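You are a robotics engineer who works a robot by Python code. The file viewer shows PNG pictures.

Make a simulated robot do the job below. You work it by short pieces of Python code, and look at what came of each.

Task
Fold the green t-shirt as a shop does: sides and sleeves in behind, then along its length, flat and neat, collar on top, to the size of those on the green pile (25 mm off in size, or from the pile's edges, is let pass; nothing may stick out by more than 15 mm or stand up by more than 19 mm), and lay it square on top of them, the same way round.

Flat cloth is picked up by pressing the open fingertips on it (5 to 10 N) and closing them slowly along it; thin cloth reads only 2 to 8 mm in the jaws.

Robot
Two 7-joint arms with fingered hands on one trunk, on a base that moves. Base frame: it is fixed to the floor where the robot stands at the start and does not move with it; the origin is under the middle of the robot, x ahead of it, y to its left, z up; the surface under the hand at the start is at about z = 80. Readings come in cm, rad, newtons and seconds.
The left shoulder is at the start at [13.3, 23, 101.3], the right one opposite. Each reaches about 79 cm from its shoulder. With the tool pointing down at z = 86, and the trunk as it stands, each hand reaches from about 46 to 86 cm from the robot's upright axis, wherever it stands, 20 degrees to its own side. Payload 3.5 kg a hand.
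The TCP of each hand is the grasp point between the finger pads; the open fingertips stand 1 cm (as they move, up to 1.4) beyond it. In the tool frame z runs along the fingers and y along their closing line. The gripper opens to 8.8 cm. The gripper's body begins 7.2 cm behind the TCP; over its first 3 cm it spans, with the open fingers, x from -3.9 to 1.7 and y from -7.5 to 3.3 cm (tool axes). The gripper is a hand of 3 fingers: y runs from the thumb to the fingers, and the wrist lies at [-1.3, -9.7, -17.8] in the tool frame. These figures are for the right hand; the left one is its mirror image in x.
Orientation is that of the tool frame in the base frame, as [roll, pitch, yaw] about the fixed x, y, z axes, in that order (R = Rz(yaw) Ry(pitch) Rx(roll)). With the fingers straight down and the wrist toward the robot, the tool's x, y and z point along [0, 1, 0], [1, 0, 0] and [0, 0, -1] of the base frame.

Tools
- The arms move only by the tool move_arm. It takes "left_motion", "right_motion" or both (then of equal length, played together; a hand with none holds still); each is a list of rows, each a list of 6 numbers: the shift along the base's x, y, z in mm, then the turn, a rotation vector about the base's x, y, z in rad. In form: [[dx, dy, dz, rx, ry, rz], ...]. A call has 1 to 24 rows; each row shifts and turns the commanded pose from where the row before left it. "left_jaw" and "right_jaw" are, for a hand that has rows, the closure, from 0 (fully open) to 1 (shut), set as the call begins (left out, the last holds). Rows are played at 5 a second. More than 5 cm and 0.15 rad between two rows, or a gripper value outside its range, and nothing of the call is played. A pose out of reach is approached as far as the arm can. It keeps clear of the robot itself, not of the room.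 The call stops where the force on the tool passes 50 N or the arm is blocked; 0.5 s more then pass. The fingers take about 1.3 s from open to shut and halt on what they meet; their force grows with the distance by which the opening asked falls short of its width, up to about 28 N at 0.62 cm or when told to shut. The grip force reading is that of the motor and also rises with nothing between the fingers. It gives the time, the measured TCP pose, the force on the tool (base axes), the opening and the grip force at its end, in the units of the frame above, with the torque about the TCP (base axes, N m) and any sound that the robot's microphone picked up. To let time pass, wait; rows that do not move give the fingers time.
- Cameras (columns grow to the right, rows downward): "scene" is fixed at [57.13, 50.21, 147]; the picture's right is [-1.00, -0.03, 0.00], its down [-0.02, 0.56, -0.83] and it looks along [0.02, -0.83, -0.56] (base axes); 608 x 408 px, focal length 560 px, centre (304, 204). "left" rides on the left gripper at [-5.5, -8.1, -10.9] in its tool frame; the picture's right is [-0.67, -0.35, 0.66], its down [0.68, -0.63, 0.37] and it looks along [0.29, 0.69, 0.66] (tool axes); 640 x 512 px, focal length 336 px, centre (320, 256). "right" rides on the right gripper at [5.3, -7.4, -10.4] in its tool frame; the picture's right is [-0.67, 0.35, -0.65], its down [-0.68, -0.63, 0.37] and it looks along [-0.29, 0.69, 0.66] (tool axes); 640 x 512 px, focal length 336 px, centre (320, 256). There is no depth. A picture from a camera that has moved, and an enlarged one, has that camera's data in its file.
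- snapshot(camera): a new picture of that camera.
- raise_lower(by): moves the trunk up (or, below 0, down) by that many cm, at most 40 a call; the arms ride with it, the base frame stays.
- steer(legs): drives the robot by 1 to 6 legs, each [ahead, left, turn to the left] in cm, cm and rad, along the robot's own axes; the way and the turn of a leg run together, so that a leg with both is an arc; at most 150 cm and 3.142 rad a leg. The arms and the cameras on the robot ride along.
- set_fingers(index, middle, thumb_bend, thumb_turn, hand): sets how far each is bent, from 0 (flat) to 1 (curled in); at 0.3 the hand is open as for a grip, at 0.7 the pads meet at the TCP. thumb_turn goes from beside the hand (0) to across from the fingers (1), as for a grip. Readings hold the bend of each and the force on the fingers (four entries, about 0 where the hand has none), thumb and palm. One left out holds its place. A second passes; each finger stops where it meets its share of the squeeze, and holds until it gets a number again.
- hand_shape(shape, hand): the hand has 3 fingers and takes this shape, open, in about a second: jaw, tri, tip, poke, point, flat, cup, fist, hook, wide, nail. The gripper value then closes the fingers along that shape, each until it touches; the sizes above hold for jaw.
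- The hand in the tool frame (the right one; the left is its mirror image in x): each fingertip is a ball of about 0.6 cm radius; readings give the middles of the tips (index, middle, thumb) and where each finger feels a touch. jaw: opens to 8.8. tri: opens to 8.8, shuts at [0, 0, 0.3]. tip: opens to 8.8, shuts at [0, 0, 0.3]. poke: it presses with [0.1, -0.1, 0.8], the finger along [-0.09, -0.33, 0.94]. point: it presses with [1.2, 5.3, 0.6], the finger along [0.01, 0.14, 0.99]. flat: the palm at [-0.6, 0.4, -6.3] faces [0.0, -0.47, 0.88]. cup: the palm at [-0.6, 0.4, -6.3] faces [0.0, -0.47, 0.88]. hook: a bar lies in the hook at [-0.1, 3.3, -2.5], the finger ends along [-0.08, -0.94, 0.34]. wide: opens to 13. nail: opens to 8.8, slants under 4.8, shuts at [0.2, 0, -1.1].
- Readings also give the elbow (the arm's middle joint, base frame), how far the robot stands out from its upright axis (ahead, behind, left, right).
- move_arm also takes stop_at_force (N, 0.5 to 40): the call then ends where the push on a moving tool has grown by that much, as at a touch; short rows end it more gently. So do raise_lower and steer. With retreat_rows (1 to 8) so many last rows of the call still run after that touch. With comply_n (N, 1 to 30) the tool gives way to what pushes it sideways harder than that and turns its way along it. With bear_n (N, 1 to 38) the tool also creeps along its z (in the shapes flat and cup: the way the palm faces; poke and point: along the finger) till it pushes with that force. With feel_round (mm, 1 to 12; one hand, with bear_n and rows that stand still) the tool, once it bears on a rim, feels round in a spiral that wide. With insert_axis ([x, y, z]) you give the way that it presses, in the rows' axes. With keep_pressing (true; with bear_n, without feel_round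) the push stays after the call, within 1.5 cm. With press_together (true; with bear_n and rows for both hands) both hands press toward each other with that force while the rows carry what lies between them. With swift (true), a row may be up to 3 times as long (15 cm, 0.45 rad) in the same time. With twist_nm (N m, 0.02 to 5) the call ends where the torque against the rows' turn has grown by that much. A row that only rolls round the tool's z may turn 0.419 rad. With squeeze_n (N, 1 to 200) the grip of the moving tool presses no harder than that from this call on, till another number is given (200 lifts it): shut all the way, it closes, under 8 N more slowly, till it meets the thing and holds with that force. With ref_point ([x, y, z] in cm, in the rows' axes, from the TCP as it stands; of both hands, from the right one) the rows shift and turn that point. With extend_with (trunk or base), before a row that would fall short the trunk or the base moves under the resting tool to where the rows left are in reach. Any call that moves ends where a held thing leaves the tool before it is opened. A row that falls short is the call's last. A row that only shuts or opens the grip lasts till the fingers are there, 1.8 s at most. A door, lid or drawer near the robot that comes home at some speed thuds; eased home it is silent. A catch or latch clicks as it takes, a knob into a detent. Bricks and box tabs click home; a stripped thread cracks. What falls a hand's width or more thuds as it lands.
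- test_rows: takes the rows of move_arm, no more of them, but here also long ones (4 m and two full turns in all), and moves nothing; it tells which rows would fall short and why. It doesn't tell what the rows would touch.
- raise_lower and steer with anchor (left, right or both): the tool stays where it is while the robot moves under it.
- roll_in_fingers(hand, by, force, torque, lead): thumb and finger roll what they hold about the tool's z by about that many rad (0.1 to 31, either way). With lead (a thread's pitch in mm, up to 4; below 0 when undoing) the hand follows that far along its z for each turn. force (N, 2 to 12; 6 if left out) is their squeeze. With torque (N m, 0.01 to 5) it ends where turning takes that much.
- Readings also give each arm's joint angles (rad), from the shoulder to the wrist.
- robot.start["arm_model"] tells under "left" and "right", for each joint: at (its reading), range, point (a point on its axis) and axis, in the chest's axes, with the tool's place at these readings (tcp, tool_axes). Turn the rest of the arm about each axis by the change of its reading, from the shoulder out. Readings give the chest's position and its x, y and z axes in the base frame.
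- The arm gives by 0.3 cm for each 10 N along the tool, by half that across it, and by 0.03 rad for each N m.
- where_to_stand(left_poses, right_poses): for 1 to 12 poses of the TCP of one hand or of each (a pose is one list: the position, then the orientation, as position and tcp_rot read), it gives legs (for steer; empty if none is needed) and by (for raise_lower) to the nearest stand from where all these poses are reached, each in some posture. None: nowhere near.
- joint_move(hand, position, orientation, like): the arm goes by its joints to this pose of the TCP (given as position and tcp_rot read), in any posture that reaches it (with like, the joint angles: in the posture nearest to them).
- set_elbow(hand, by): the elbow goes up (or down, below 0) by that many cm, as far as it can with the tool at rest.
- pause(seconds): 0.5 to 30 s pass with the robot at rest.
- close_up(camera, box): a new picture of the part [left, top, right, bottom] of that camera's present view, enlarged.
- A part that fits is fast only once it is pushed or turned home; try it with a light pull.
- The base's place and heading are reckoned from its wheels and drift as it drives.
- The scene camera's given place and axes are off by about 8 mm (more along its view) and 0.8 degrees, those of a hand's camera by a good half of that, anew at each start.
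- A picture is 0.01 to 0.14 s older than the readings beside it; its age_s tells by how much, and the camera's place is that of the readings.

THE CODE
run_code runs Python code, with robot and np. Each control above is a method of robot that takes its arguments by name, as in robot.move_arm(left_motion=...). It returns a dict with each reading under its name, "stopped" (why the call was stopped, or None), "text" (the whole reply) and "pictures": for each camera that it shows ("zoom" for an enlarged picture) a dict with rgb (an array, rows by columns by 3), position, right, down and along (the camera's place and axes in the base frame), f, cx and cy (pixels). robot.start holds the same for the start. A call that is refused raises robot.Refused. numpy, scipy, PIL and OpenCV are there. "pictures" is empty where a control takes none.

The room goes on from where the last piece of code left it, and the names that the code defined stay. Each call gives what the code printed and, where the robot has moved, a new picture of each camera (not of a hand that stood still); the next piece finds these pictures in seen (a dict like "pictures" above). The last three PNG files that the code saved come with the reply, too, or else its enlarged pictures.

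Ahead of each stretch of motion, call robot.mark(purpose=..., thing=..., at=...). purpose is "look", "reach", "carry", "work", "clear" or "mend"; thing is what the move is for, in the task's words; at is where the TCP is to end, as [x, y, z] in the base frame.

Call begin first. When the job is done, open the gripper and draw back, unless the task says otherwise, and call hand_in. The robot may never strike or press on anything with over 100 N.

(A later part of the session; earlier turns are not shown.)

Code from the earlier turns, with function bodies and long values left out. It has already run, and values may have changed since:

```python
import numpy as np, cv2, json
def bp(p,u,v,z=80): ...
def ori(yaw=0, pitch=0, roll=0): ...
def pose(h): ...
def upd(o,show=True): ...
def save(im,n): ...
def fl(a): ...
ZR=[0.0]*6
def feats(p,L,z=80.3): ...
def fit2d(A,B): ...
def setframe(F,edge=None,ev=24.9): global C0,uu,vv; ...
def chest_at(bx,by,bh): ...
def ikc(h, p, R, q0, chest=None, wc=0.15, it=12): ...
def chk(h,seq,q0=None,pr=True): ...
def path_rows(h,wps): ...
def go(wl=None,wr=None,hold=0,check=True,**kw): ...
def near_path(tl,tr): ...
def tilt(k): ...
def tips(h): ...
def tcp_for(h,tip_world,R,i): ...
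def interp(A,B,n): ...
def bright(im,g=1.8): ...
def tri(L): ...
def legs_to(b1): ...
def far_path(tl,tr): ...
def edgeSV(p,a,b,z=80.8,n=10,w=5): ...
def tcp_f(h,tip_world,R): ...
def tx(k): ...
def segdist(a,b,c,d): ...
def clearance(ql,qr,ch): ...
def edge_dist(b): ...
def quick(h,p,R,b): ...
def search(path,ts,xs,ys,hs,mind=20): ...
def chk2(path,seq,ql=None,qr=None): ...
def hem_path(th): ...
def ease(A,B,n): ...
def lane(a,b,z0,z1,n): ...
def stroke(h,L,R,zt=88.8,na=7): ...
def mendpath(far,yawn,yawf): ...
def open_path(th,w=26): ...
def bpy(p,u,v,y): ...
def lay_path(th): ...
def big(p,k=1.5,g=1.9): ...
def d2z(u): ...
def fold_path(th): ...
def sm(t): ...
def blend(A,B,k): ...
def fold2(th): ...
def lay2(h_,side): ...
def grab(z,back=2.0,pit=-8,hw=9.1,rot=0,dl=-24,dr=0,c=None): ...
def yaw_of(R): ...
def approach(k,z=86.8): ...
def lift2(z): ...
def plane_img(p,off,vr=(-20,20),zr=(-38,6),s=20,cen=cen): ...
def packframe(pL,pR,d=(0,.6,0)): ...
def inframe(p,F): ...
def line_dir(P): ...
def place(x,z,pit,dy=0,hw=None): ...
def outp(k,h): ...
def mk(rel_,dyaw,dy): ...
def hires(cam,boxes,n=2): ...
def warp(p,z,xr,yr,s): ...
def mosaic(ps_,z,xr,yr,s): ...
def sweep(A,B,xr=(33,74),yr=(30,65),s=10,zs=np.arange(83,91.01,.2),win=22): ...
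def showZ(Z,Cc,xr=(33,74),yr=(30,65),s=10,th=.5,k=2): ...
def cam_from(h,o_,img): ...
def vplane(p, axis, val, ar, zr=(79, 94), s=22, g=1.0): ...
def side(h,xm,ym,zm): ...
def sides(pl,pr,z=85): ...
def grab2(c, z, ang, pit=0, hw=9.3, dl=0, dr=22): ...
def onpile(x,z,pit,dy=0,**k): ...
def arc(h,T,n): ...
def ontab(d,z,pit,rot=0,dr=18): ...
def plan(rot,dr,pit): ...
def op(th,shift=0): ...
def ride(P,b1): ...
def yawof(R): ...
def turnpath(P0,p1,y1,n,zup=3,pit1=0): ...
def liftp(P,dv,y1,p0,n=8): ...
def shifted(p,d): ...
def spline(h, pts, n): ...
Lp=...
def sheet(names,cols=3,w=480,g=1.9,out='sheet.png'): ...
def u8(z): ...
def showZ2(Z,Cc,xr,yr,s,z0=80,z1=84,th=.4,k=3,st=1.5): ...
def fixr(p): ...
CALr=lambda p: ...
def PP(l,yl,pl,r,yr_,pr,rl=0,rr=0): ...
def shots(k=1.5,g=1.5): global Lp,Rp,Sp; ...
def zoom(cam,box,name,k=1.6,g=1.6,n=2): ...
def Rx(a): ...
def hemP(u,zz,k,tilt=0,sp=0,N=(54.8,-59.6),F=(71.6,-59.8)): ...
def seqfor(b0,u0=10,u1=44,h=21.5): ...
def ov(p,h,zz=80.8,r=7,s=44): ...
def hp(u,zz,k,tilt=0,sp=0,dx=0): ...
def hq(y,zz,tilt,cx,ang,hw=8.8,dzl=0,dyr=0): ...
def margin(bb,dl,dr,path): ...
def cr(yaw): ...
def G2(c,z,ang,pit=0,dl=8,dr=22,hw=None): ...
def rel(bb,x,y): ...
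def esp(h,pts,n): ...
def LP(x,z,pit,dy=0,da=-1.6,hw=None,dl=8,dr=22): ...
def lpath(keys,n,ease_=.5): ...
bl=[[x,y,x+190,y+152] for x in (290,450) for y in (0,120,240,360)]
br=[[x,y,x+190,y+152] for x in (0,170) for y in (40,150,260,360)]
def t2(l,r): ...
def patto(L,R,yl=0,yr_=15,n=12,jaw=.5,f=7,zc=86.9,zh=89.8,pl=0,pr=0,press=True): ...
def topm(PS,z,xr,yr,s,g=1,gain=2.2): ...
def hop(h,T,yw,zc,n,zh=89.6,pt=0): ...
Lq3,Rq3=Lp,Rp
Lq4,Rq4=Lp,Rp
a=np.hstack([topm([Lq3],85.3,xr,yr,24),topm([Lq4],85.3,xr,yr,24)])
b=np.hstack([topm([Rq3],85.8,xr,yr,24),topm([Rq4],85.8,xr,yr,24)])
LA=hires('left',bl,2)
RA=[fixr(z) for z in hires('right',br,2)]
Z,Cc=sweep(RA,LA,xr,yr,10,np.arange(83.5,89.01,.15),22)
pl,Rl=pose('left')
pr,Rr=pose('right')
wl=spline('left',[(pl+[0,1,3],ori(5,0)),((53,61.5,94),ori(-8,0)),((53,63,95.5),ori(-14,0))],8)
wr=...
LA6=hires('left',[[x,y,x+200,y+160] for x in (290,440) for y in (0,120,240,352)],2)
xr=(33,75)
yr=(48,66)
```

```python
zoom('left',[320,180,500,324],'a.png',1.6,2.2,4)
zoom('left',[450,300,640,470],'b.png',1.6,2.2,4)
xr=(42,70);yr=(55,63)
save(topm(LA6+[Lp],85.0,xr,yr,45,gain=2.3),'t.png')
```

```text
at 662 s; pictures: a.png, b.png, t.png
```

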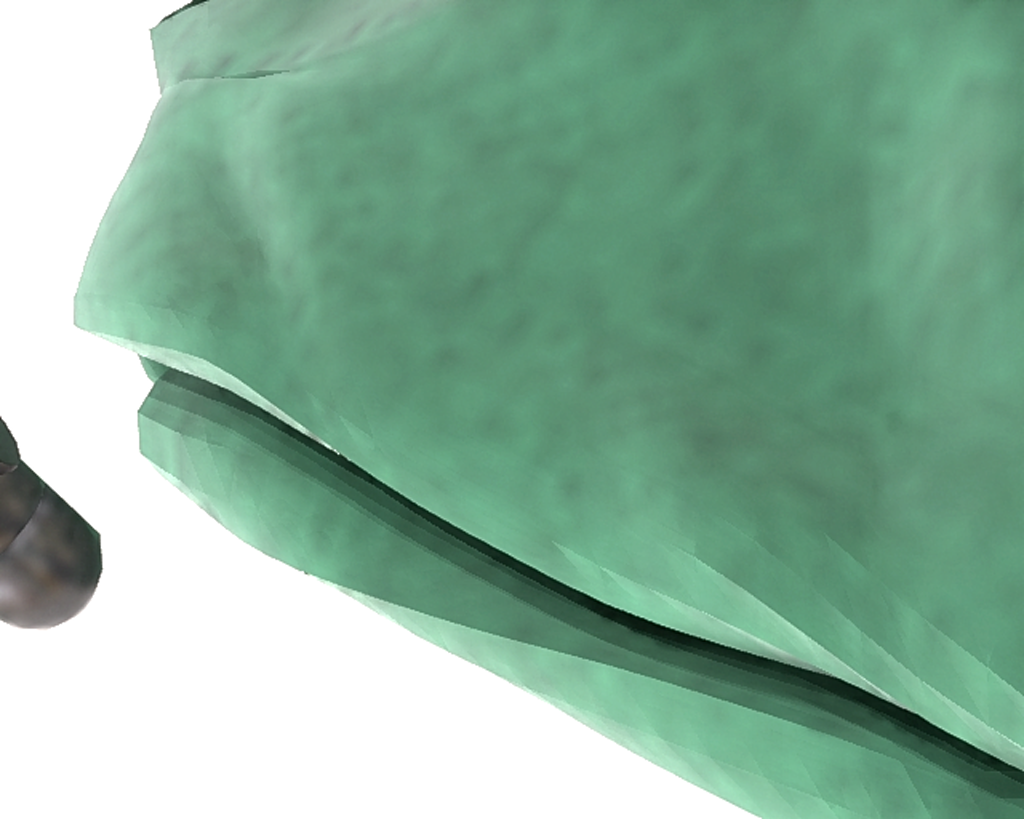

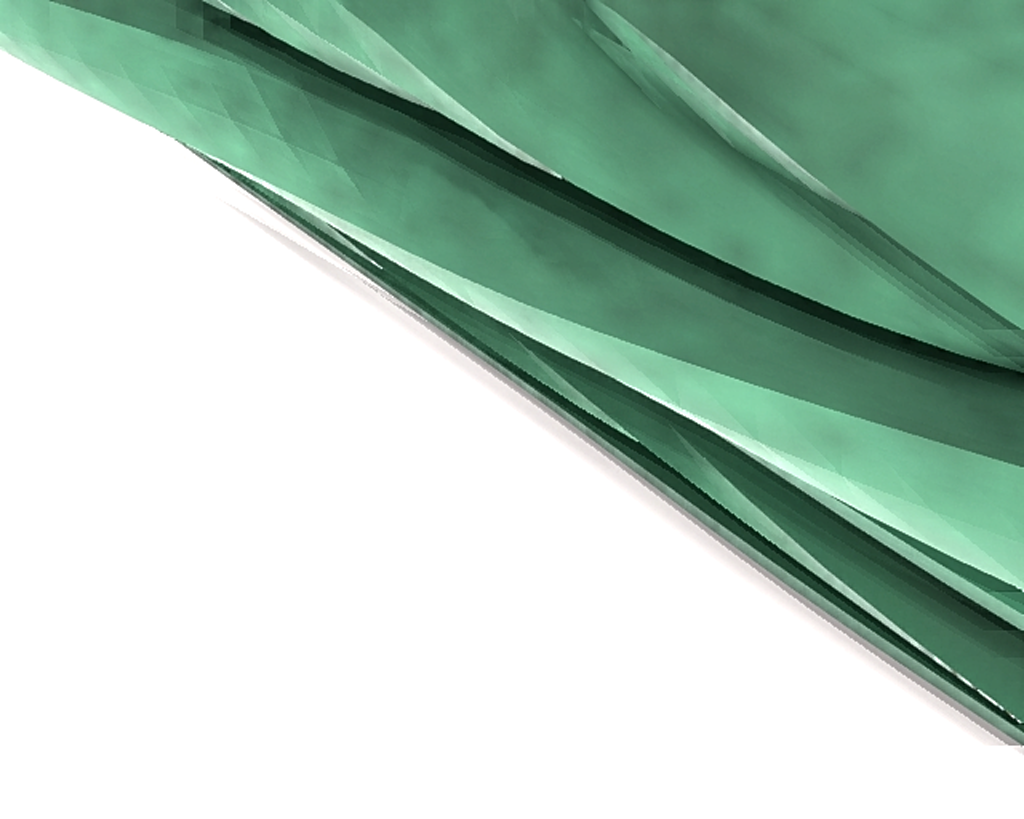

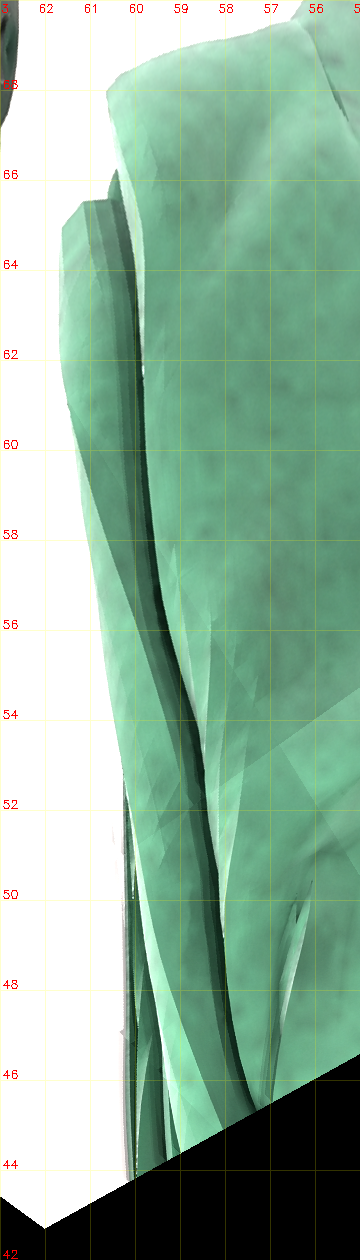

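```python
Rn=ori(8,0)
wl=spline('left',[((56.5,63.6,90.5),ori(1,0)),((57.6,63.5,87),Rn),((57.6,63.0,85.3),Rn)],8)
w2=[(np.array([57.6+.14*s,63.0-s,85.3]),Rn) for s in np.linspace(.45,2.7,6)]
print(robot.test_rows(left_motion=path_rows('left',wl+w2))['text'][:400])
robot.mark(purpose='reach',thing='green t-shirt',at=[57.6,63.0,85.3])
go(wl,None,left_jaw=0.02)
print(tips('left').round(2))
shots();Lq7=Lp
save(big(Lp,1.6,2.0),'l.png')
```

```text
every row is in reach
left fingertips at the last pose, as now bent (base frame): [[60.6, 60.2, 85.0], [60.5, 61.6, 85.0], [55.5, 60.0, 85.0]]
t 663.9 stopped None base [-6.18, 44.45, 0.05]
  left [57.64, 63.02, 85.29] [3.14, 0.002, 1.705] F [0.4, 0.3, -0.2] gap 8.27 grip 0.1 q [1.068, 0.504, -1.007, 1.038, 0.908, -1.148, 1.258]
  right [55.42, 44.84, 85.84] [3.136, 0.002, 1.836] F [1.1, 0.2, 8.6] gap 2.55 grip 8.8 q [1.021, 0.26, -0.834, 1.056, 0.794, -1.215, 1.023]
[[62.53 63.12 85.01]
 [62.46 64.61 85.03]
 [52.82 62.43 85.09]]
at 664 s; pictures: scene, left, l.png
```

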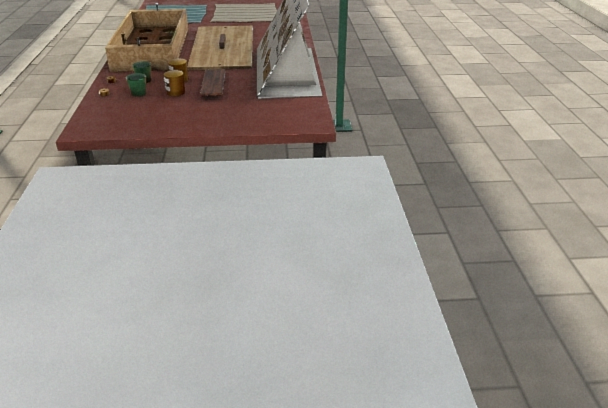

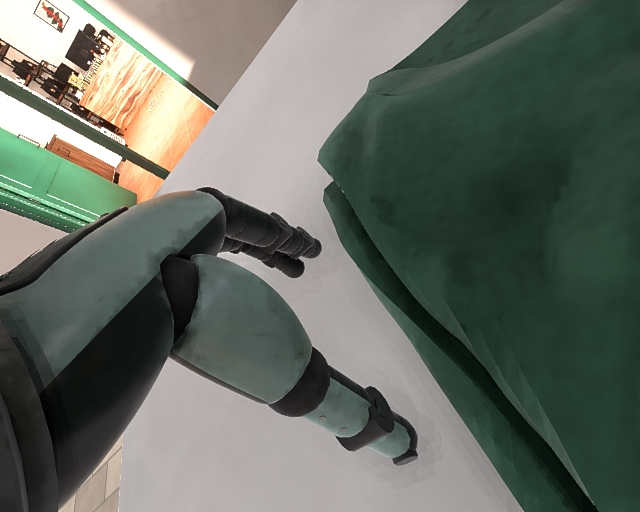

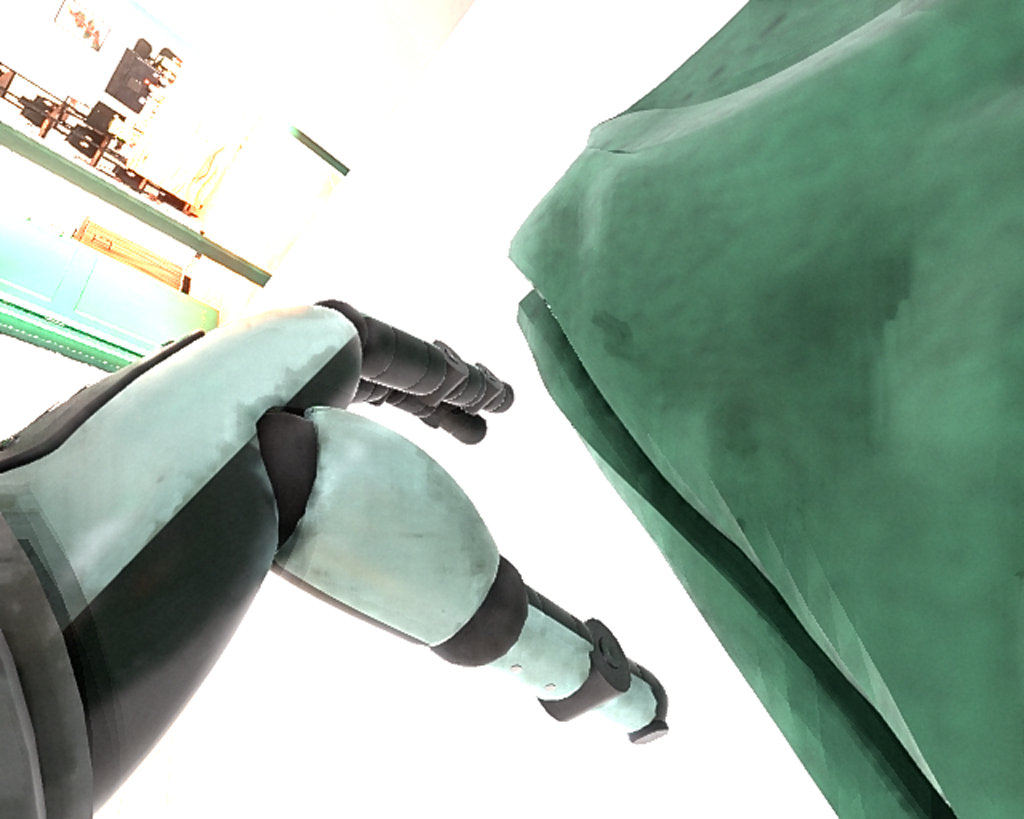

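```python
print([ (z,bp(Lq7,x/1.6,y/1.6,z).round(1).tolist()) for z in (84.6,85,85.4) for x,y in ((548,390),(700,610),(835,815))])
w2=[(np.array([57.64+.3*s,63.0-2.75*s,85.3]),ori(8+3.5*s,0)) for s in (.2,.42,.62,.8,.93,1)]
robot.mark(purpose='work',thing='green t-shirt',at=[57.9,60.25,85.3])
go(w2,None)
print(tips('left').round(2))
shots();Lq8=Lp
xr=(46,72);yr=(52,65)
save(np.hstack([topm([Lq7],85.2,xr,yr,32),topm([Lq8],85.2,xr,yr,32)]),'t.png')
save(big(Lp,1.6,2.0),'l.png')
```

```text
[(84.6, [61.6, 61.6, 84.6]), (84.6, [53.7, 60.4, 84.6]), (84.6, [49.9, 59.9, 84.6]), (85, [61.2, 61.4, 85.0]), (85, [53.6, 60.3, 85.0]), (85, [49.9, 59.8, 85.0]), (85.4, [60.8, 61.2, 85.4]), (85.4, [53.5, 60.1, 85.4]), (85.4, [49.9, 59.7, 85.4])]
t 666.2 stopped None base [-6.18, 44.45, 0.05]
  left [57.9, 60.21, 85.31] [-3.142, -0.004, 1.77] F [0.2, 0.9, 0.6] gap 8.27 grip 0.2 q [1.098, 0.415, -1.005, 0.979, 0.869, -1.222, 1.37]
  right [55.49, 44.87, 85.85] [3.135, 0.0, 1.834] F [3.1, 0.1, 8.8] gap 1.81 grip 0.5 q [1.021, 0.26, -0.834, 1.056, 0.792, -1.213, 1.023]
[[62.79 60.68 85.03]
 [62.61 62.11 85.05]
 [53.12 59.31 85.12]]
at 667 s; pictures: scene, right, left, t.png, l.png
```

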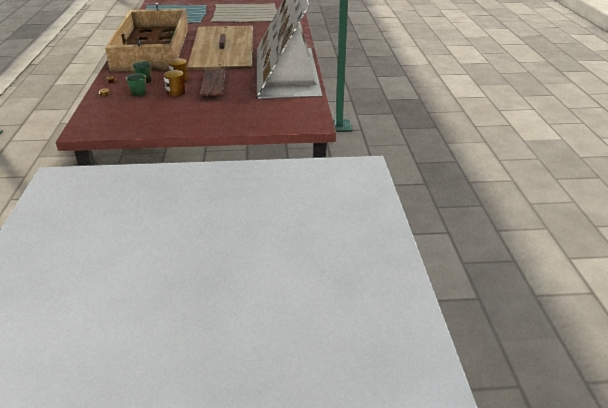

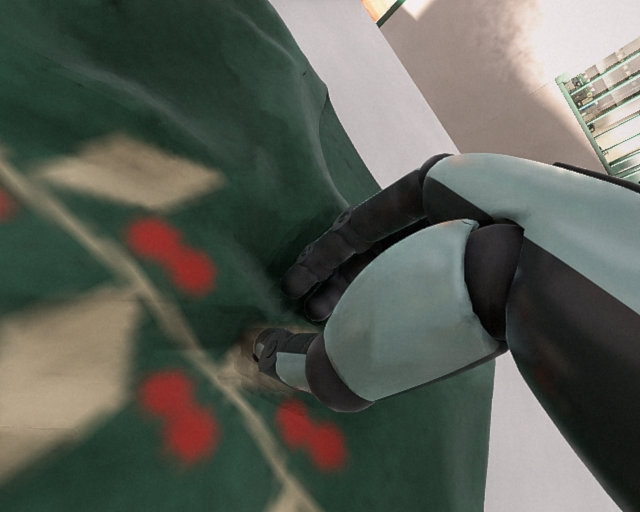

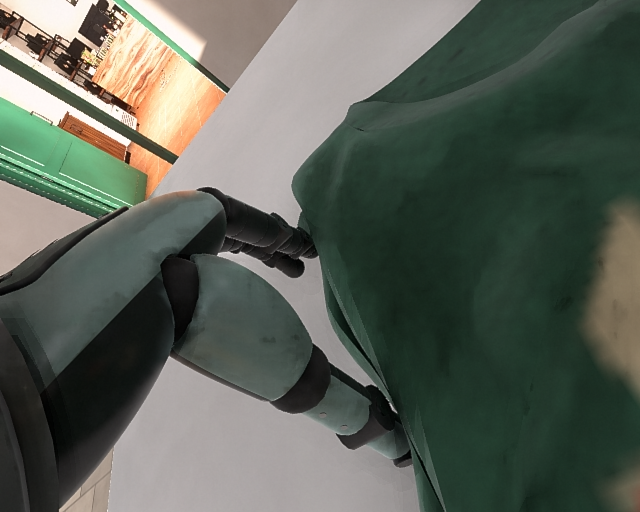

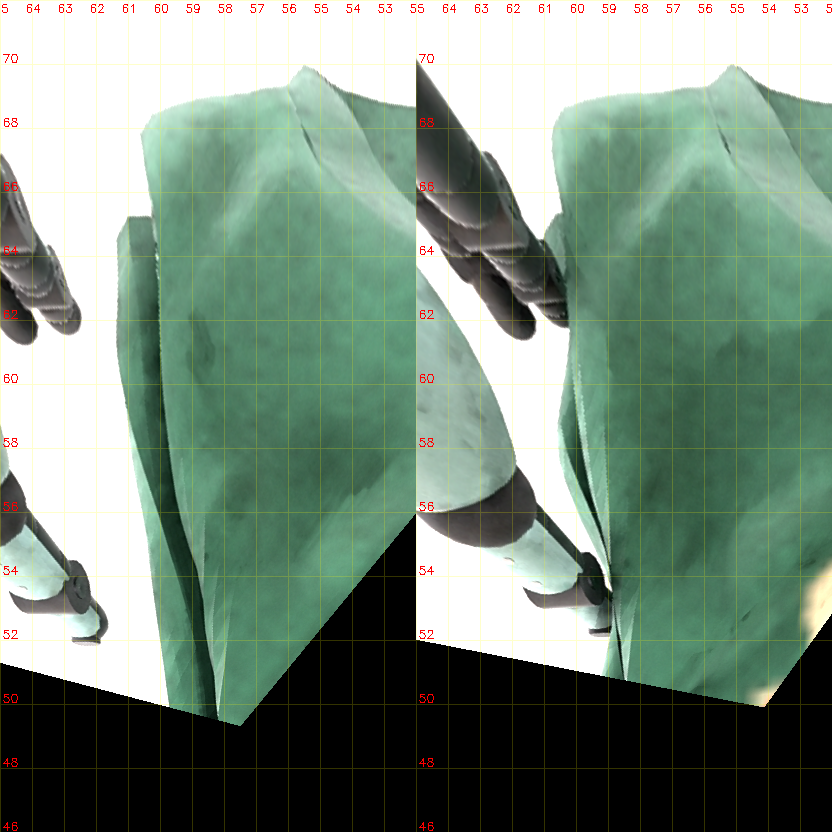

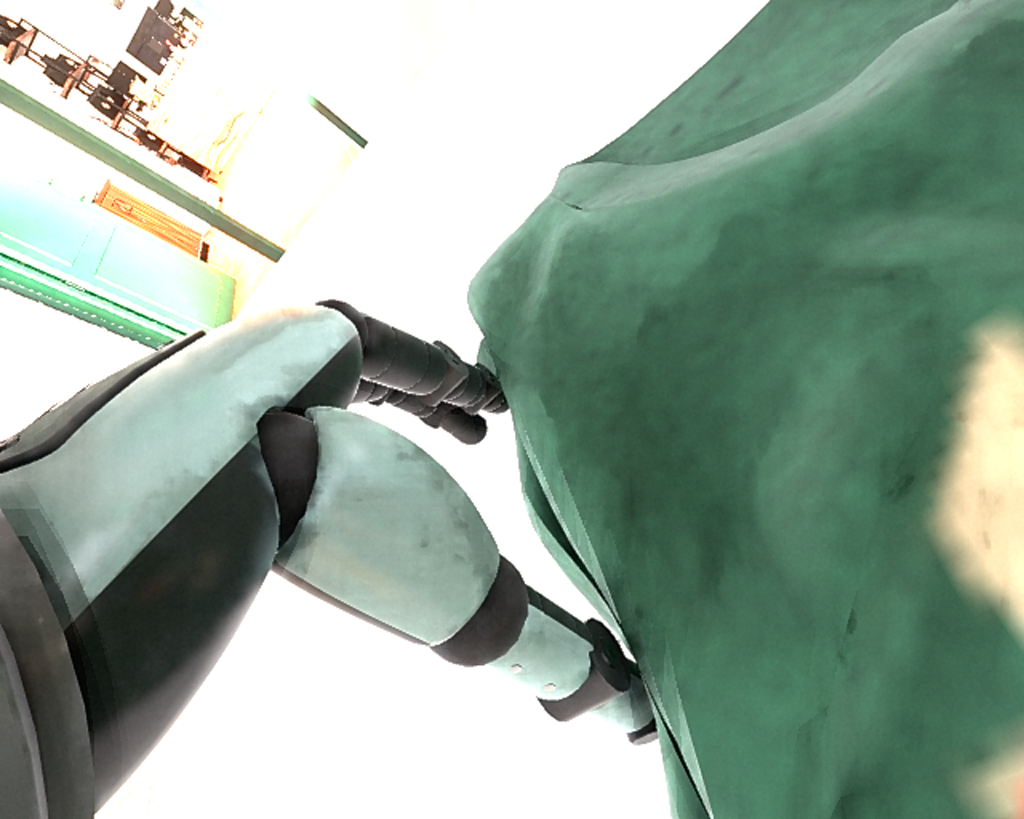

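```python
Rn=ori(10.5,0)
wl=spline('left',[((57.5,61.9,85.35),Rn),((55.2,62.3,85.4),Rn),((53.1,61.7,85.3),Rn)],6)
w2=[(np.array([53.1+.3*s,61.7-2.3*s,85.3]),Rn) for s in (.25,.5,.75,.92,1)]
print(robot.test_rows(left_motion=path_rows('left',wl+w2))['text'][:300])
robot.mark(purpose='reach',thing='green t-shirt',at=[53.1,61.7,85.3])
go(wl,None)
print(tips('left').round(2))
shots();Lq9=Lp
xr=(42,72);yr=(52,65)
save(np.hstack([topm([Lq7],85.0,xr,yr,32),topm([Lq9],85.0,xr,yr,32)]),'t.png')
save(big(Lp,1.6,2.0),'l.png')
```

```text
every row is in reach
left fingertips at the last pose, as now bent (base frame): [[58.4, 59.9, 85.1], [58.1, 61.2, 85.0], [48.5, 58.5, 85.2]]
t 668.8 stopped None base [-6.18, 44.45, 0.05]
  left [53.07, 61.7, 85.27] [-3.142, -0.003, 1.761] F [1.1, 0.1, -1.0] gap 8.64 grip 0.0 q [0.97, 0.559, -0.983, 1.319, 0.857, -1.372, 1.506]
  right [55.5, 44.88, 85.84] [3.135, 0.0, 1.834] F [2.7, 0.3, 9.3] gap 1.81 grip 0.0 q [1.021, 0.26, -0.834, 1.056, 0.792, -1.211, 1.023]
[[57.81 62.16 84.99]
 [57.79 63.56 85.  ]
 [48.14 60.79 85.14]]
at 669 s; pictures: scene, left, t.png, l.png
```

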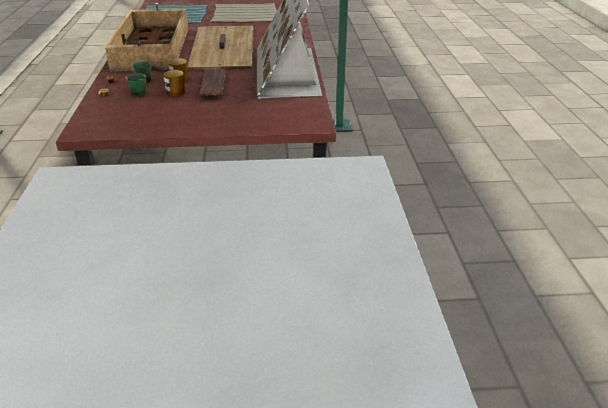

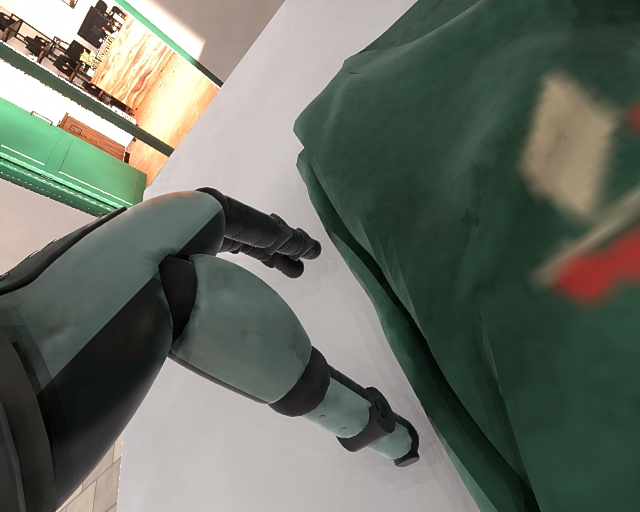

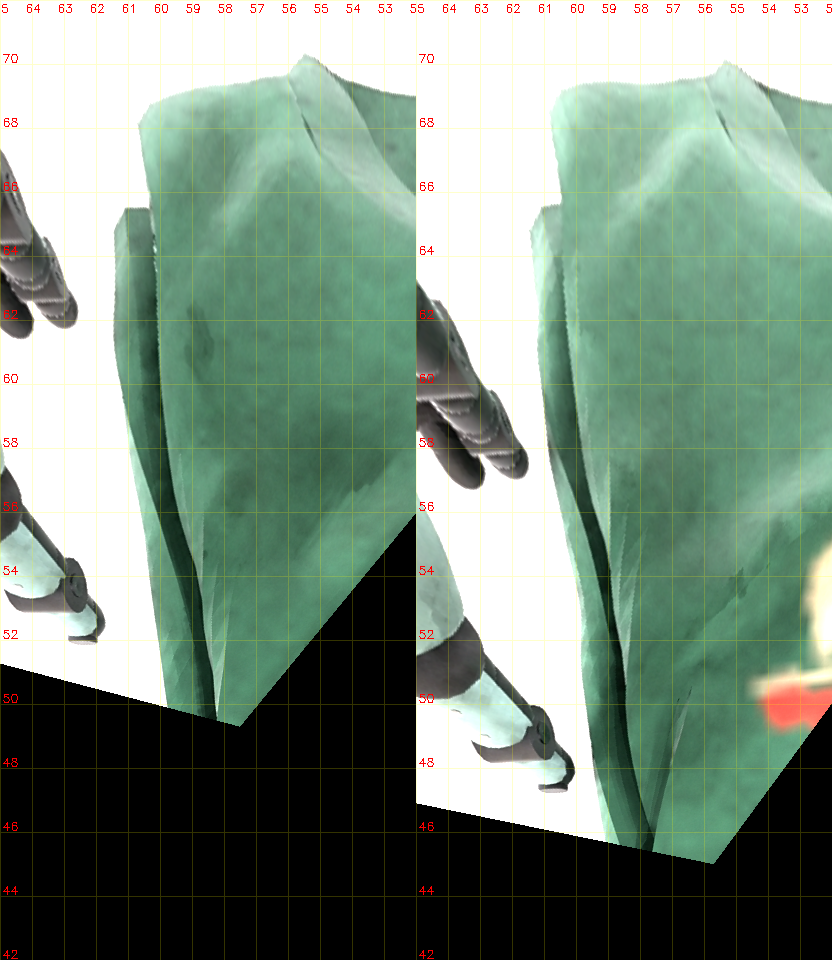

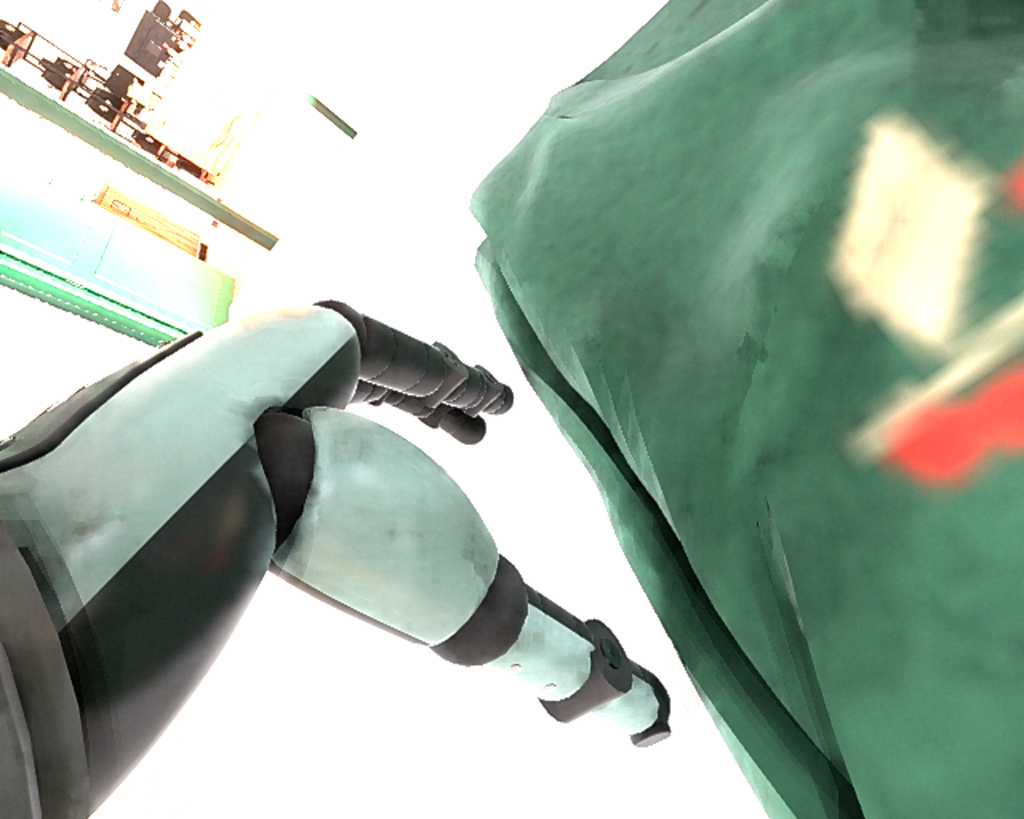

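```python
Rn=ori(10.5,0)
w2=[(np.array([53.1+.3*s,61.7-2.35*s,85.3]),Rn) for s in (.25,.5,.75,.92,1)]
w2+= [(np.array(p),Rn) for p in ((53.4,59.45,85.4),(53.4,60.1,86.3),(53.6,60.6,87.8),(54.5,60.6,89.5))]
robot.mark(purpose='work',thing='green t-shirt',at=[53.4,59.35,85.3])
go(w2,None)
shots();Lq10=Lp
xr=(42,72);yr=(52,65)
save(np.hstack([topm([Lq9],85.0,xr,yr,32),topm([Lq10],85.0,xr,yr,32)]),'t.png')
for x,pt in ((62,-4),(61.5,-4),(62,-2),(62,0)):
    wl=spline('left',[((60,58,89.5),ori(2,pt)),((x,57.2,88),ori(0,pt)),((x,57.2,85.9),ori(0,pt))],7)+[(np.array([x,58.6,85.9]),ori(0,pt))]
    print(x,pt,robot.test_rows(left_motion=path_rows('left',wl))['text'][:330])
```

```text
t 671.2 stopped None base [-6.18, 44.45, 0.05]
  left [54.54, 60.57, 89.56] [-3.14, 0.005, 1.752] F [-0.3, 0.5, -0.9] gap 8.61 grip 0.0 q [1.047, 0.555, -0.953, 1.316, 0.949, -1.442, 1.491]
  right [55.49, 44.87, 85.85] [3.135, 0.002, 1.834] F [2.3, 0.5, 9.7] gap 1.81 grip 0.7 q [1.021, 0.258, -0.834, 1.052, 0.792, -1.21, 1.023]
62 -4 left hand would fall short: row 7 (row 7: the arm is stretched; short by 1.4 cm and 0.0 rad; the last pose is in reach with the trunk moved by -10.0 cm; with extend_with the robot looks for a place from which the rows are in reach)
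left fingertips at the last pose, as now bent (base frame): [[66.8, 58.1, 85.2], [66.9, 59.5, 85.2
61.5 -4 every row is in reach
left fingertips at the last pose, as now bent (base frame): [[66.3, 58.1, 85.2], [66.4, 59.5, 85.2], [56.5, 58.7, 86.1]]
62 -2 every row is in reach
left fingertips at the last pose, as now bent (base frame): [[66.9, 58.1, 85.4], [67.0, 59.5, 85.4], [57.1, 58.7, 85.9]]
62 0 every row is in reach
left fingertips at the last pose, as now bent (base frame): [[66.9, 58.1, 85.6], [67.0, 59.5, 85.6], [57.1, 58.7, 85.8]]
at 671 s; pictures: scene, left, t.png
```

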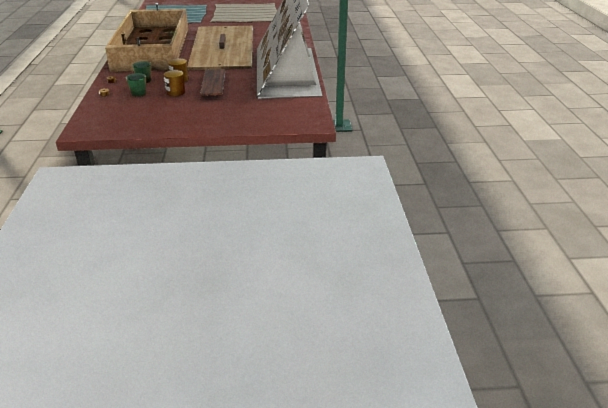

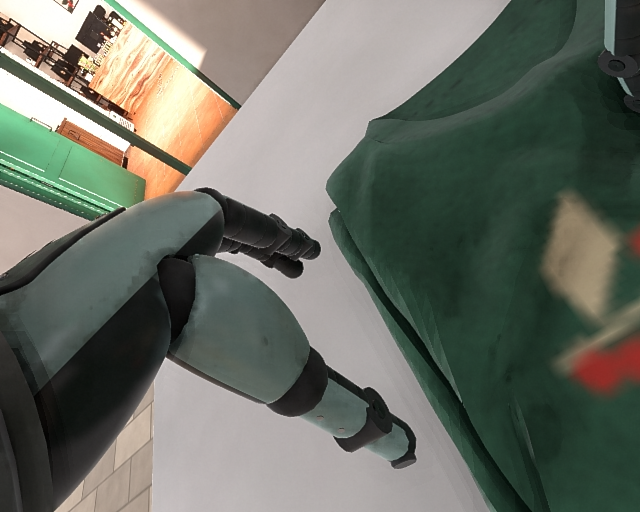

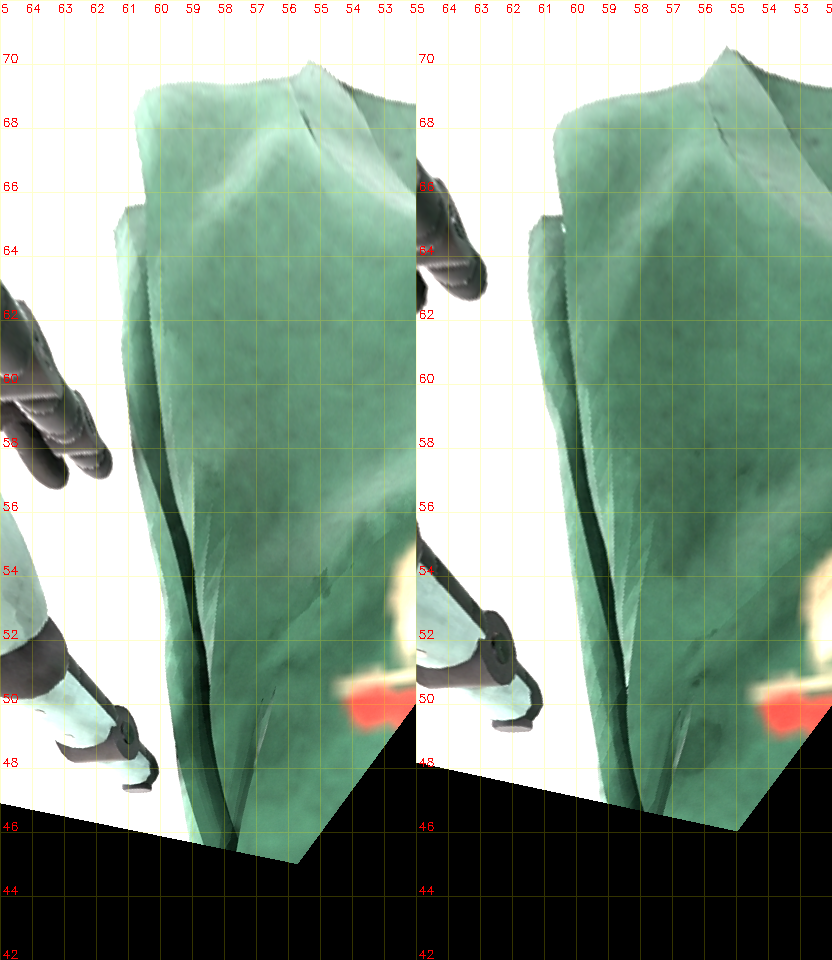

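```python
pr,Rr=pose('right')
Rn=ori(0,-2.5)
wl=spline('left',[((57,60,90.3),ori(7,-1)),((60.8,57.9,89.5),ori(2,-2)),((61.9,57.2,87.8),Rn),((61.9,57.2,85.85),Rn)],10)
wr=spline('right',[(pr+[0,0,1.2],Rr),(pr+[0,-.1,3.5],Rr),((54.5,40,93),ori(14,0)),((53,36,97),ori(12,0))],10)
wr=[(pr+[0,0,.5],Rr),(pr+[0,0,1.5],Rr)]+wr[1:];wl=[pose('left')]+wl
robot.mark(purpose='reach',thing='green t-shirt',at=[61.9,57.2,85.85])
go(wl,wr,right_jaw=.62)
print(tips('left').round(2))
shots();Lq11,Rq11=Lp,Rp
save(big(Lp,1.6,2.0),'l.png');save(big(Rp,1.6,2.0),'r.png')
```

```text
t 674.4 stopped None base [-6.18, 44.45, 0.05]
  left [62.08, 57.07, 85.68] [-3.096, 0.0, 1.573] F [0.2, -1.0, 0.4] gap 8.07 grip 0.0 q [1.325, 0.105, -0.92, 0.223, 1.084, -0.853, 0.641]
  right [52.96, 35.92, 96.53] [-3.133, 0.004, 1.779] F [0.6, 0.9, -1.4] gap 3.31 grip 0.0 q [0.953, 0.543, -0.653, 1.557, 1.077, -1.67, 1.183]
[[66.8  56.63 85.18]
 [67.05 58.01 85.18]
 [57.19 56.95 85.77]]
at 674 s; pictures: scene, right, left, l.png, r.png
```

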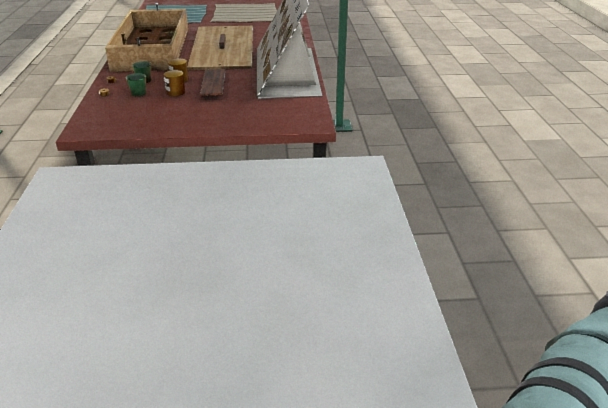

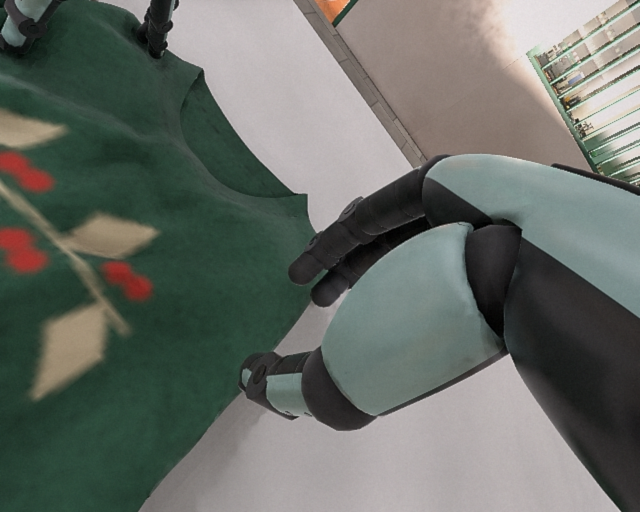

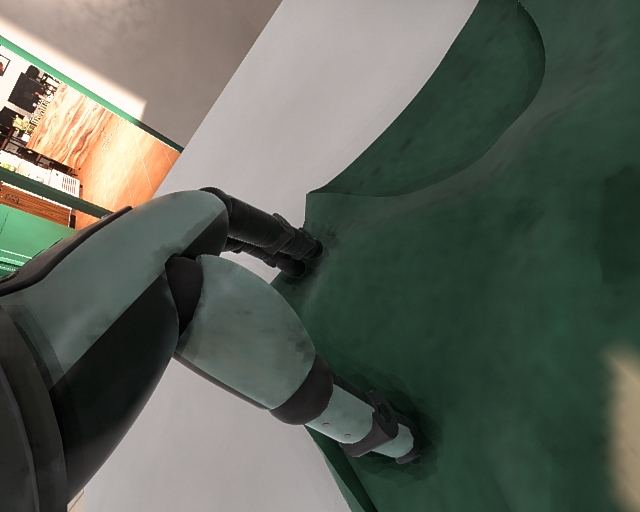

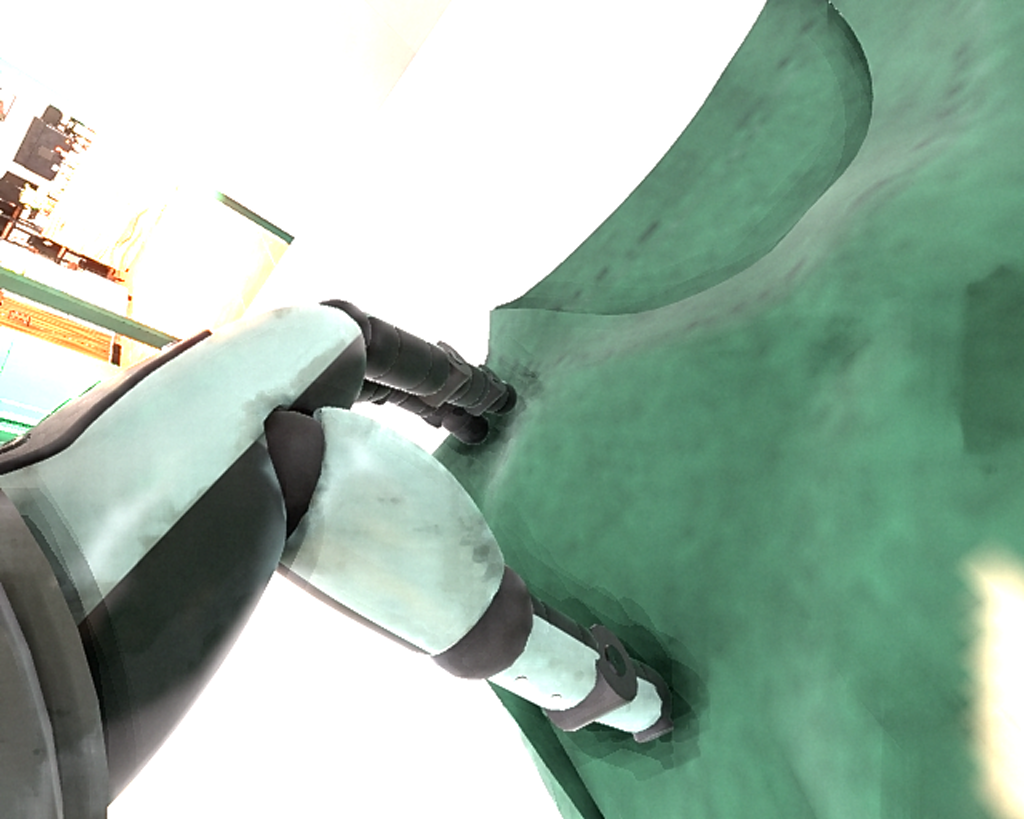

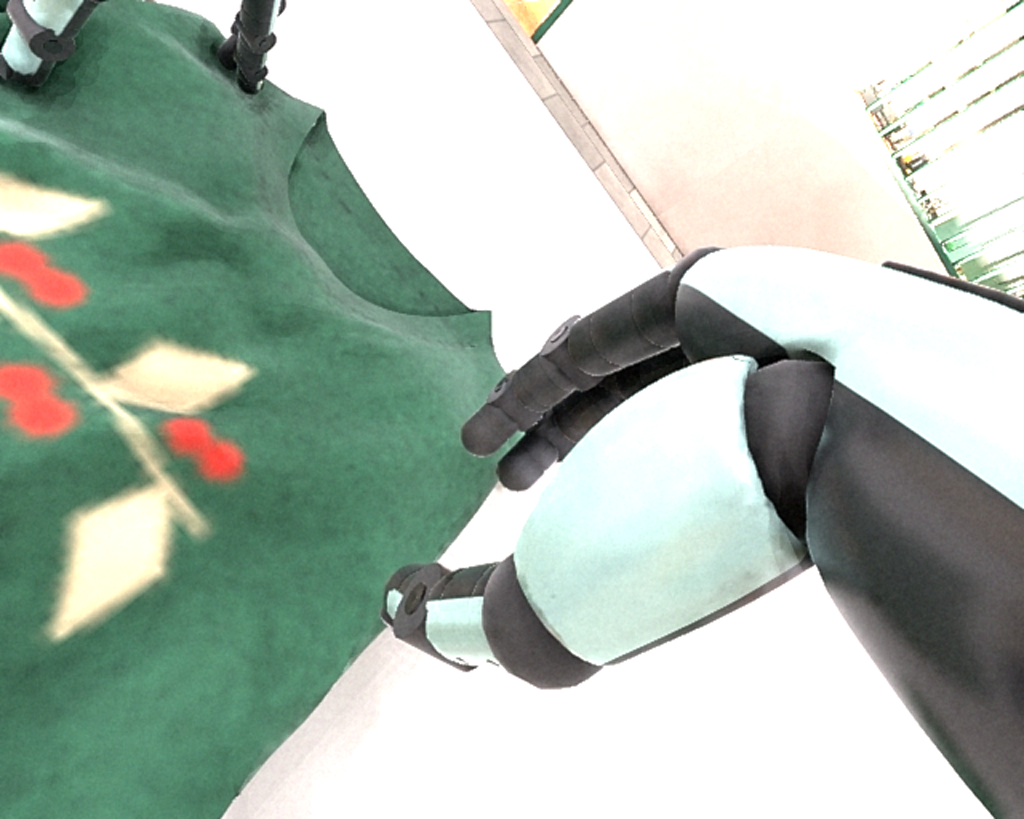

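```python
robot.mark(purpose='work',thing='green t-shirt',at=[61.7,58.4,85.7])
upd(robot.move_arm(left_motion=[[-.6,2.5,-.3,0,0,0]]*5))
print(tips('left').round(2))
shots();Lq12,Rq12=Lp,Rp
xr=(48,75);yr=(50,64)
save(np.hstack([topm([Lq11],85.0,xr,yr,32),topm([Lq12],85.0,xr,yr,32)]),'a.png')
xr=(44,75);yr=(29,64)
save(np.hstack([topm([Rq11],85.2,xr,yr,20,gain=2.4),topm([Rq12],85.2,xr,yr,20,gain=2.4)]),'b.png')
```

```text
t 676.0 stopped None base [-6.18, 44.45, 0.05]
  left [61.81, 58.33, 85.62] [-3.096, 0.0, 1.573] F [0.1, -1.2, -1.0] gap 7.83 grip 0.0 q [1.265, 0.215, -0.984, 0.436, 1.091, -0.922, 0.763]
  right [52.96, 35.94, 96.52] [-3.135, 0.004, 1.78] F [-0.4, 0.8, -1.1] gap 3.31 grip 0.0 q [0.96, 0.552, -0.667, 1.557, 1.082, -1.662, 1.19]
[[66.53 57.89 85.12]
 [66.78 59.27 85.12]
 [57.04 58.23 85.73]]
at 676 s; pictures: scene, left, a.png, b.png
```

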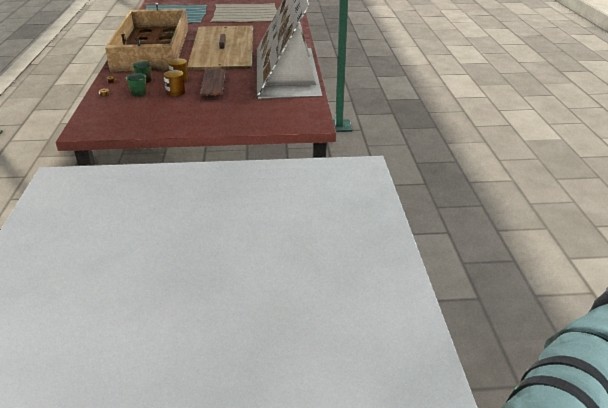

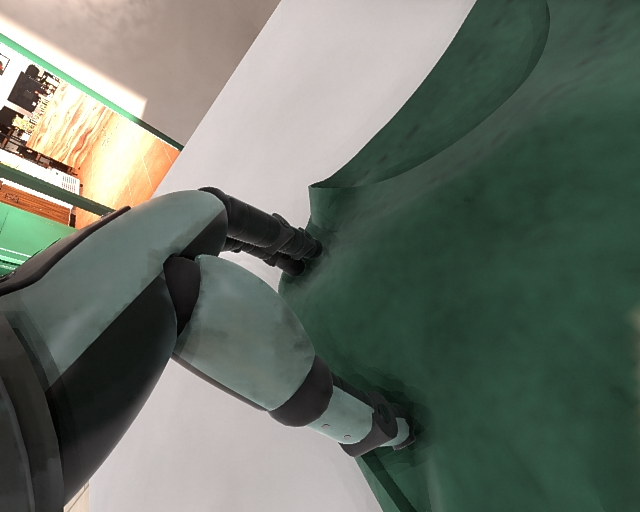

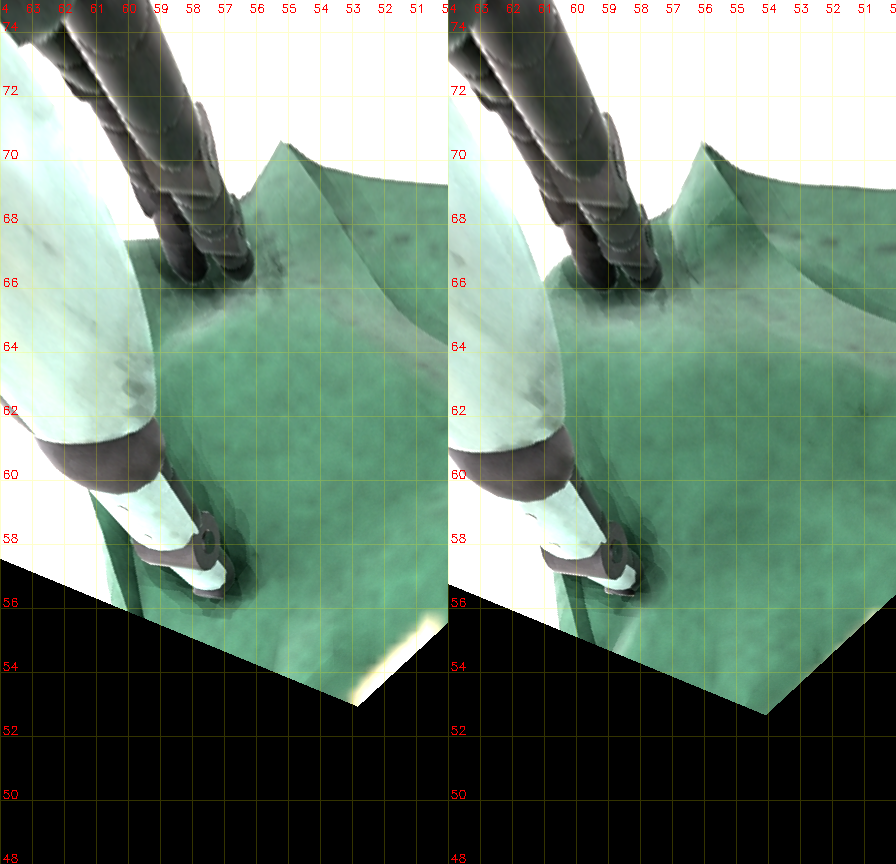

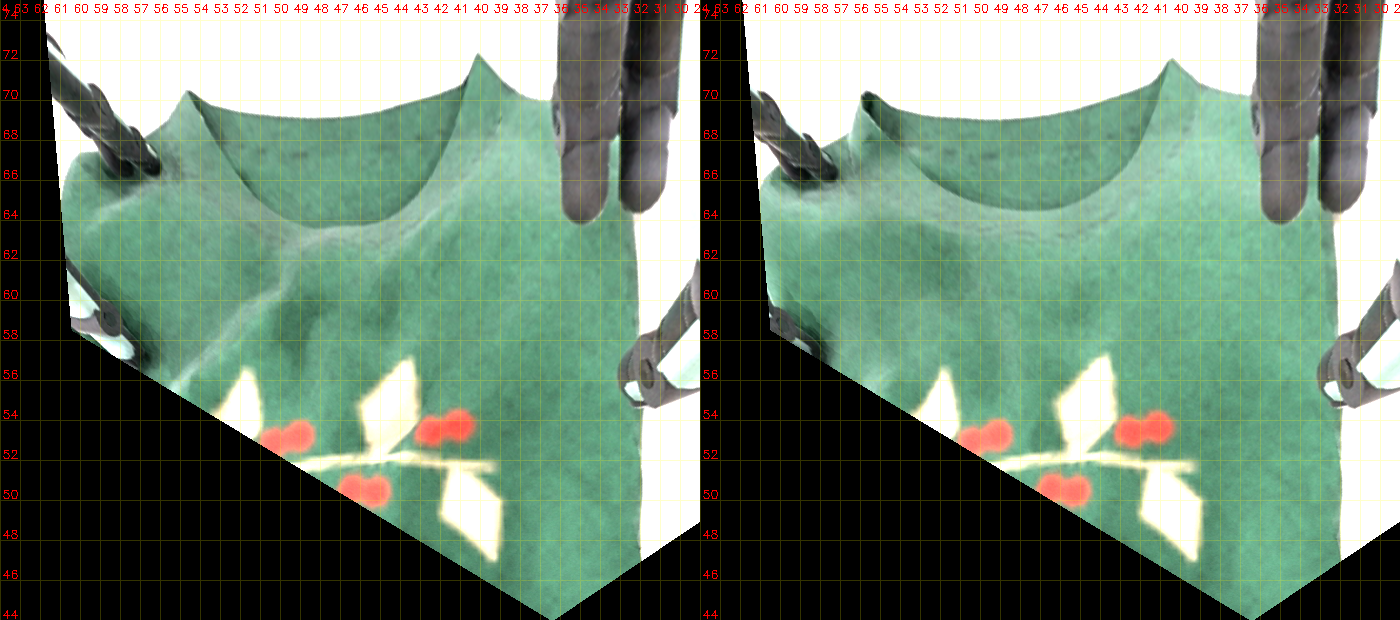

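```python
pl,Rl=pose('left')
wl=spline('left',[(pl+[0,0,1.5],Rl),(pl+[-.6,.2,4],Rl),((56,61.5,95),ori(-9,0)),((51,63,97.5),ori(-12,0))],10)
wl=[(pl+[0,0,.6],Rl)]+wl
robot.mark(purpose='clear',thing='green t-shirt',at=[51,63,97.5])
go(wl,None)
shots();Lq13,Rq13=Lp,Rp
LA=hires('left',[[x,y,x+200,y+160] for x in (290,440) for y in (0,120,240,352)],2)
RA=[fixr(z) for z in hires('right',[[x,y,x+200,y+160] for x in (0,170) for y in (0,120,240,352)],2)]
xr=(39,74);yr=(52,64)
save(topm(LA+[Lp],85.0,xr,yr,36,gain=2.2),'t.png')
xr=(39,75);yr=(29,64)
Z,Cc=sweep(RA,LA,xr,yr,10,np.arange(83.5,89.01,.1),22)
save(showZ2(Z,Cc,xr,yr,10,84,89,.35,3,1.5),'z.png')
print(Lp['position'],Rp['position'])
```

```text
t 679.5 stopped None base [-6.18, 44.45, 0.05]
  left [50.79, 63.17, 97.56] [3.138, -0.004, 1.361] F [0.9, -0.7, -1.4] gap 8.63 grip 0.0 q [1.066, 0.85, -0.908, 1.641, 1.253, -1.367, 1.098]
  right [52.93, 36.03, 96.54] [-3.133, 0.004, 1.78] F [-0.7, 1.6, -0.7] gap 3.31 grip 0.0 q [0.962, 0.552, -0.667, 1.555, 1.082, -1.66, 1.189]
[ 41.5704486   59.33229085 108.58899813] [ 45.14937551  39.13316396 106.50617826]
at 679 s; pictures: scene, left, t.png, z.png
```

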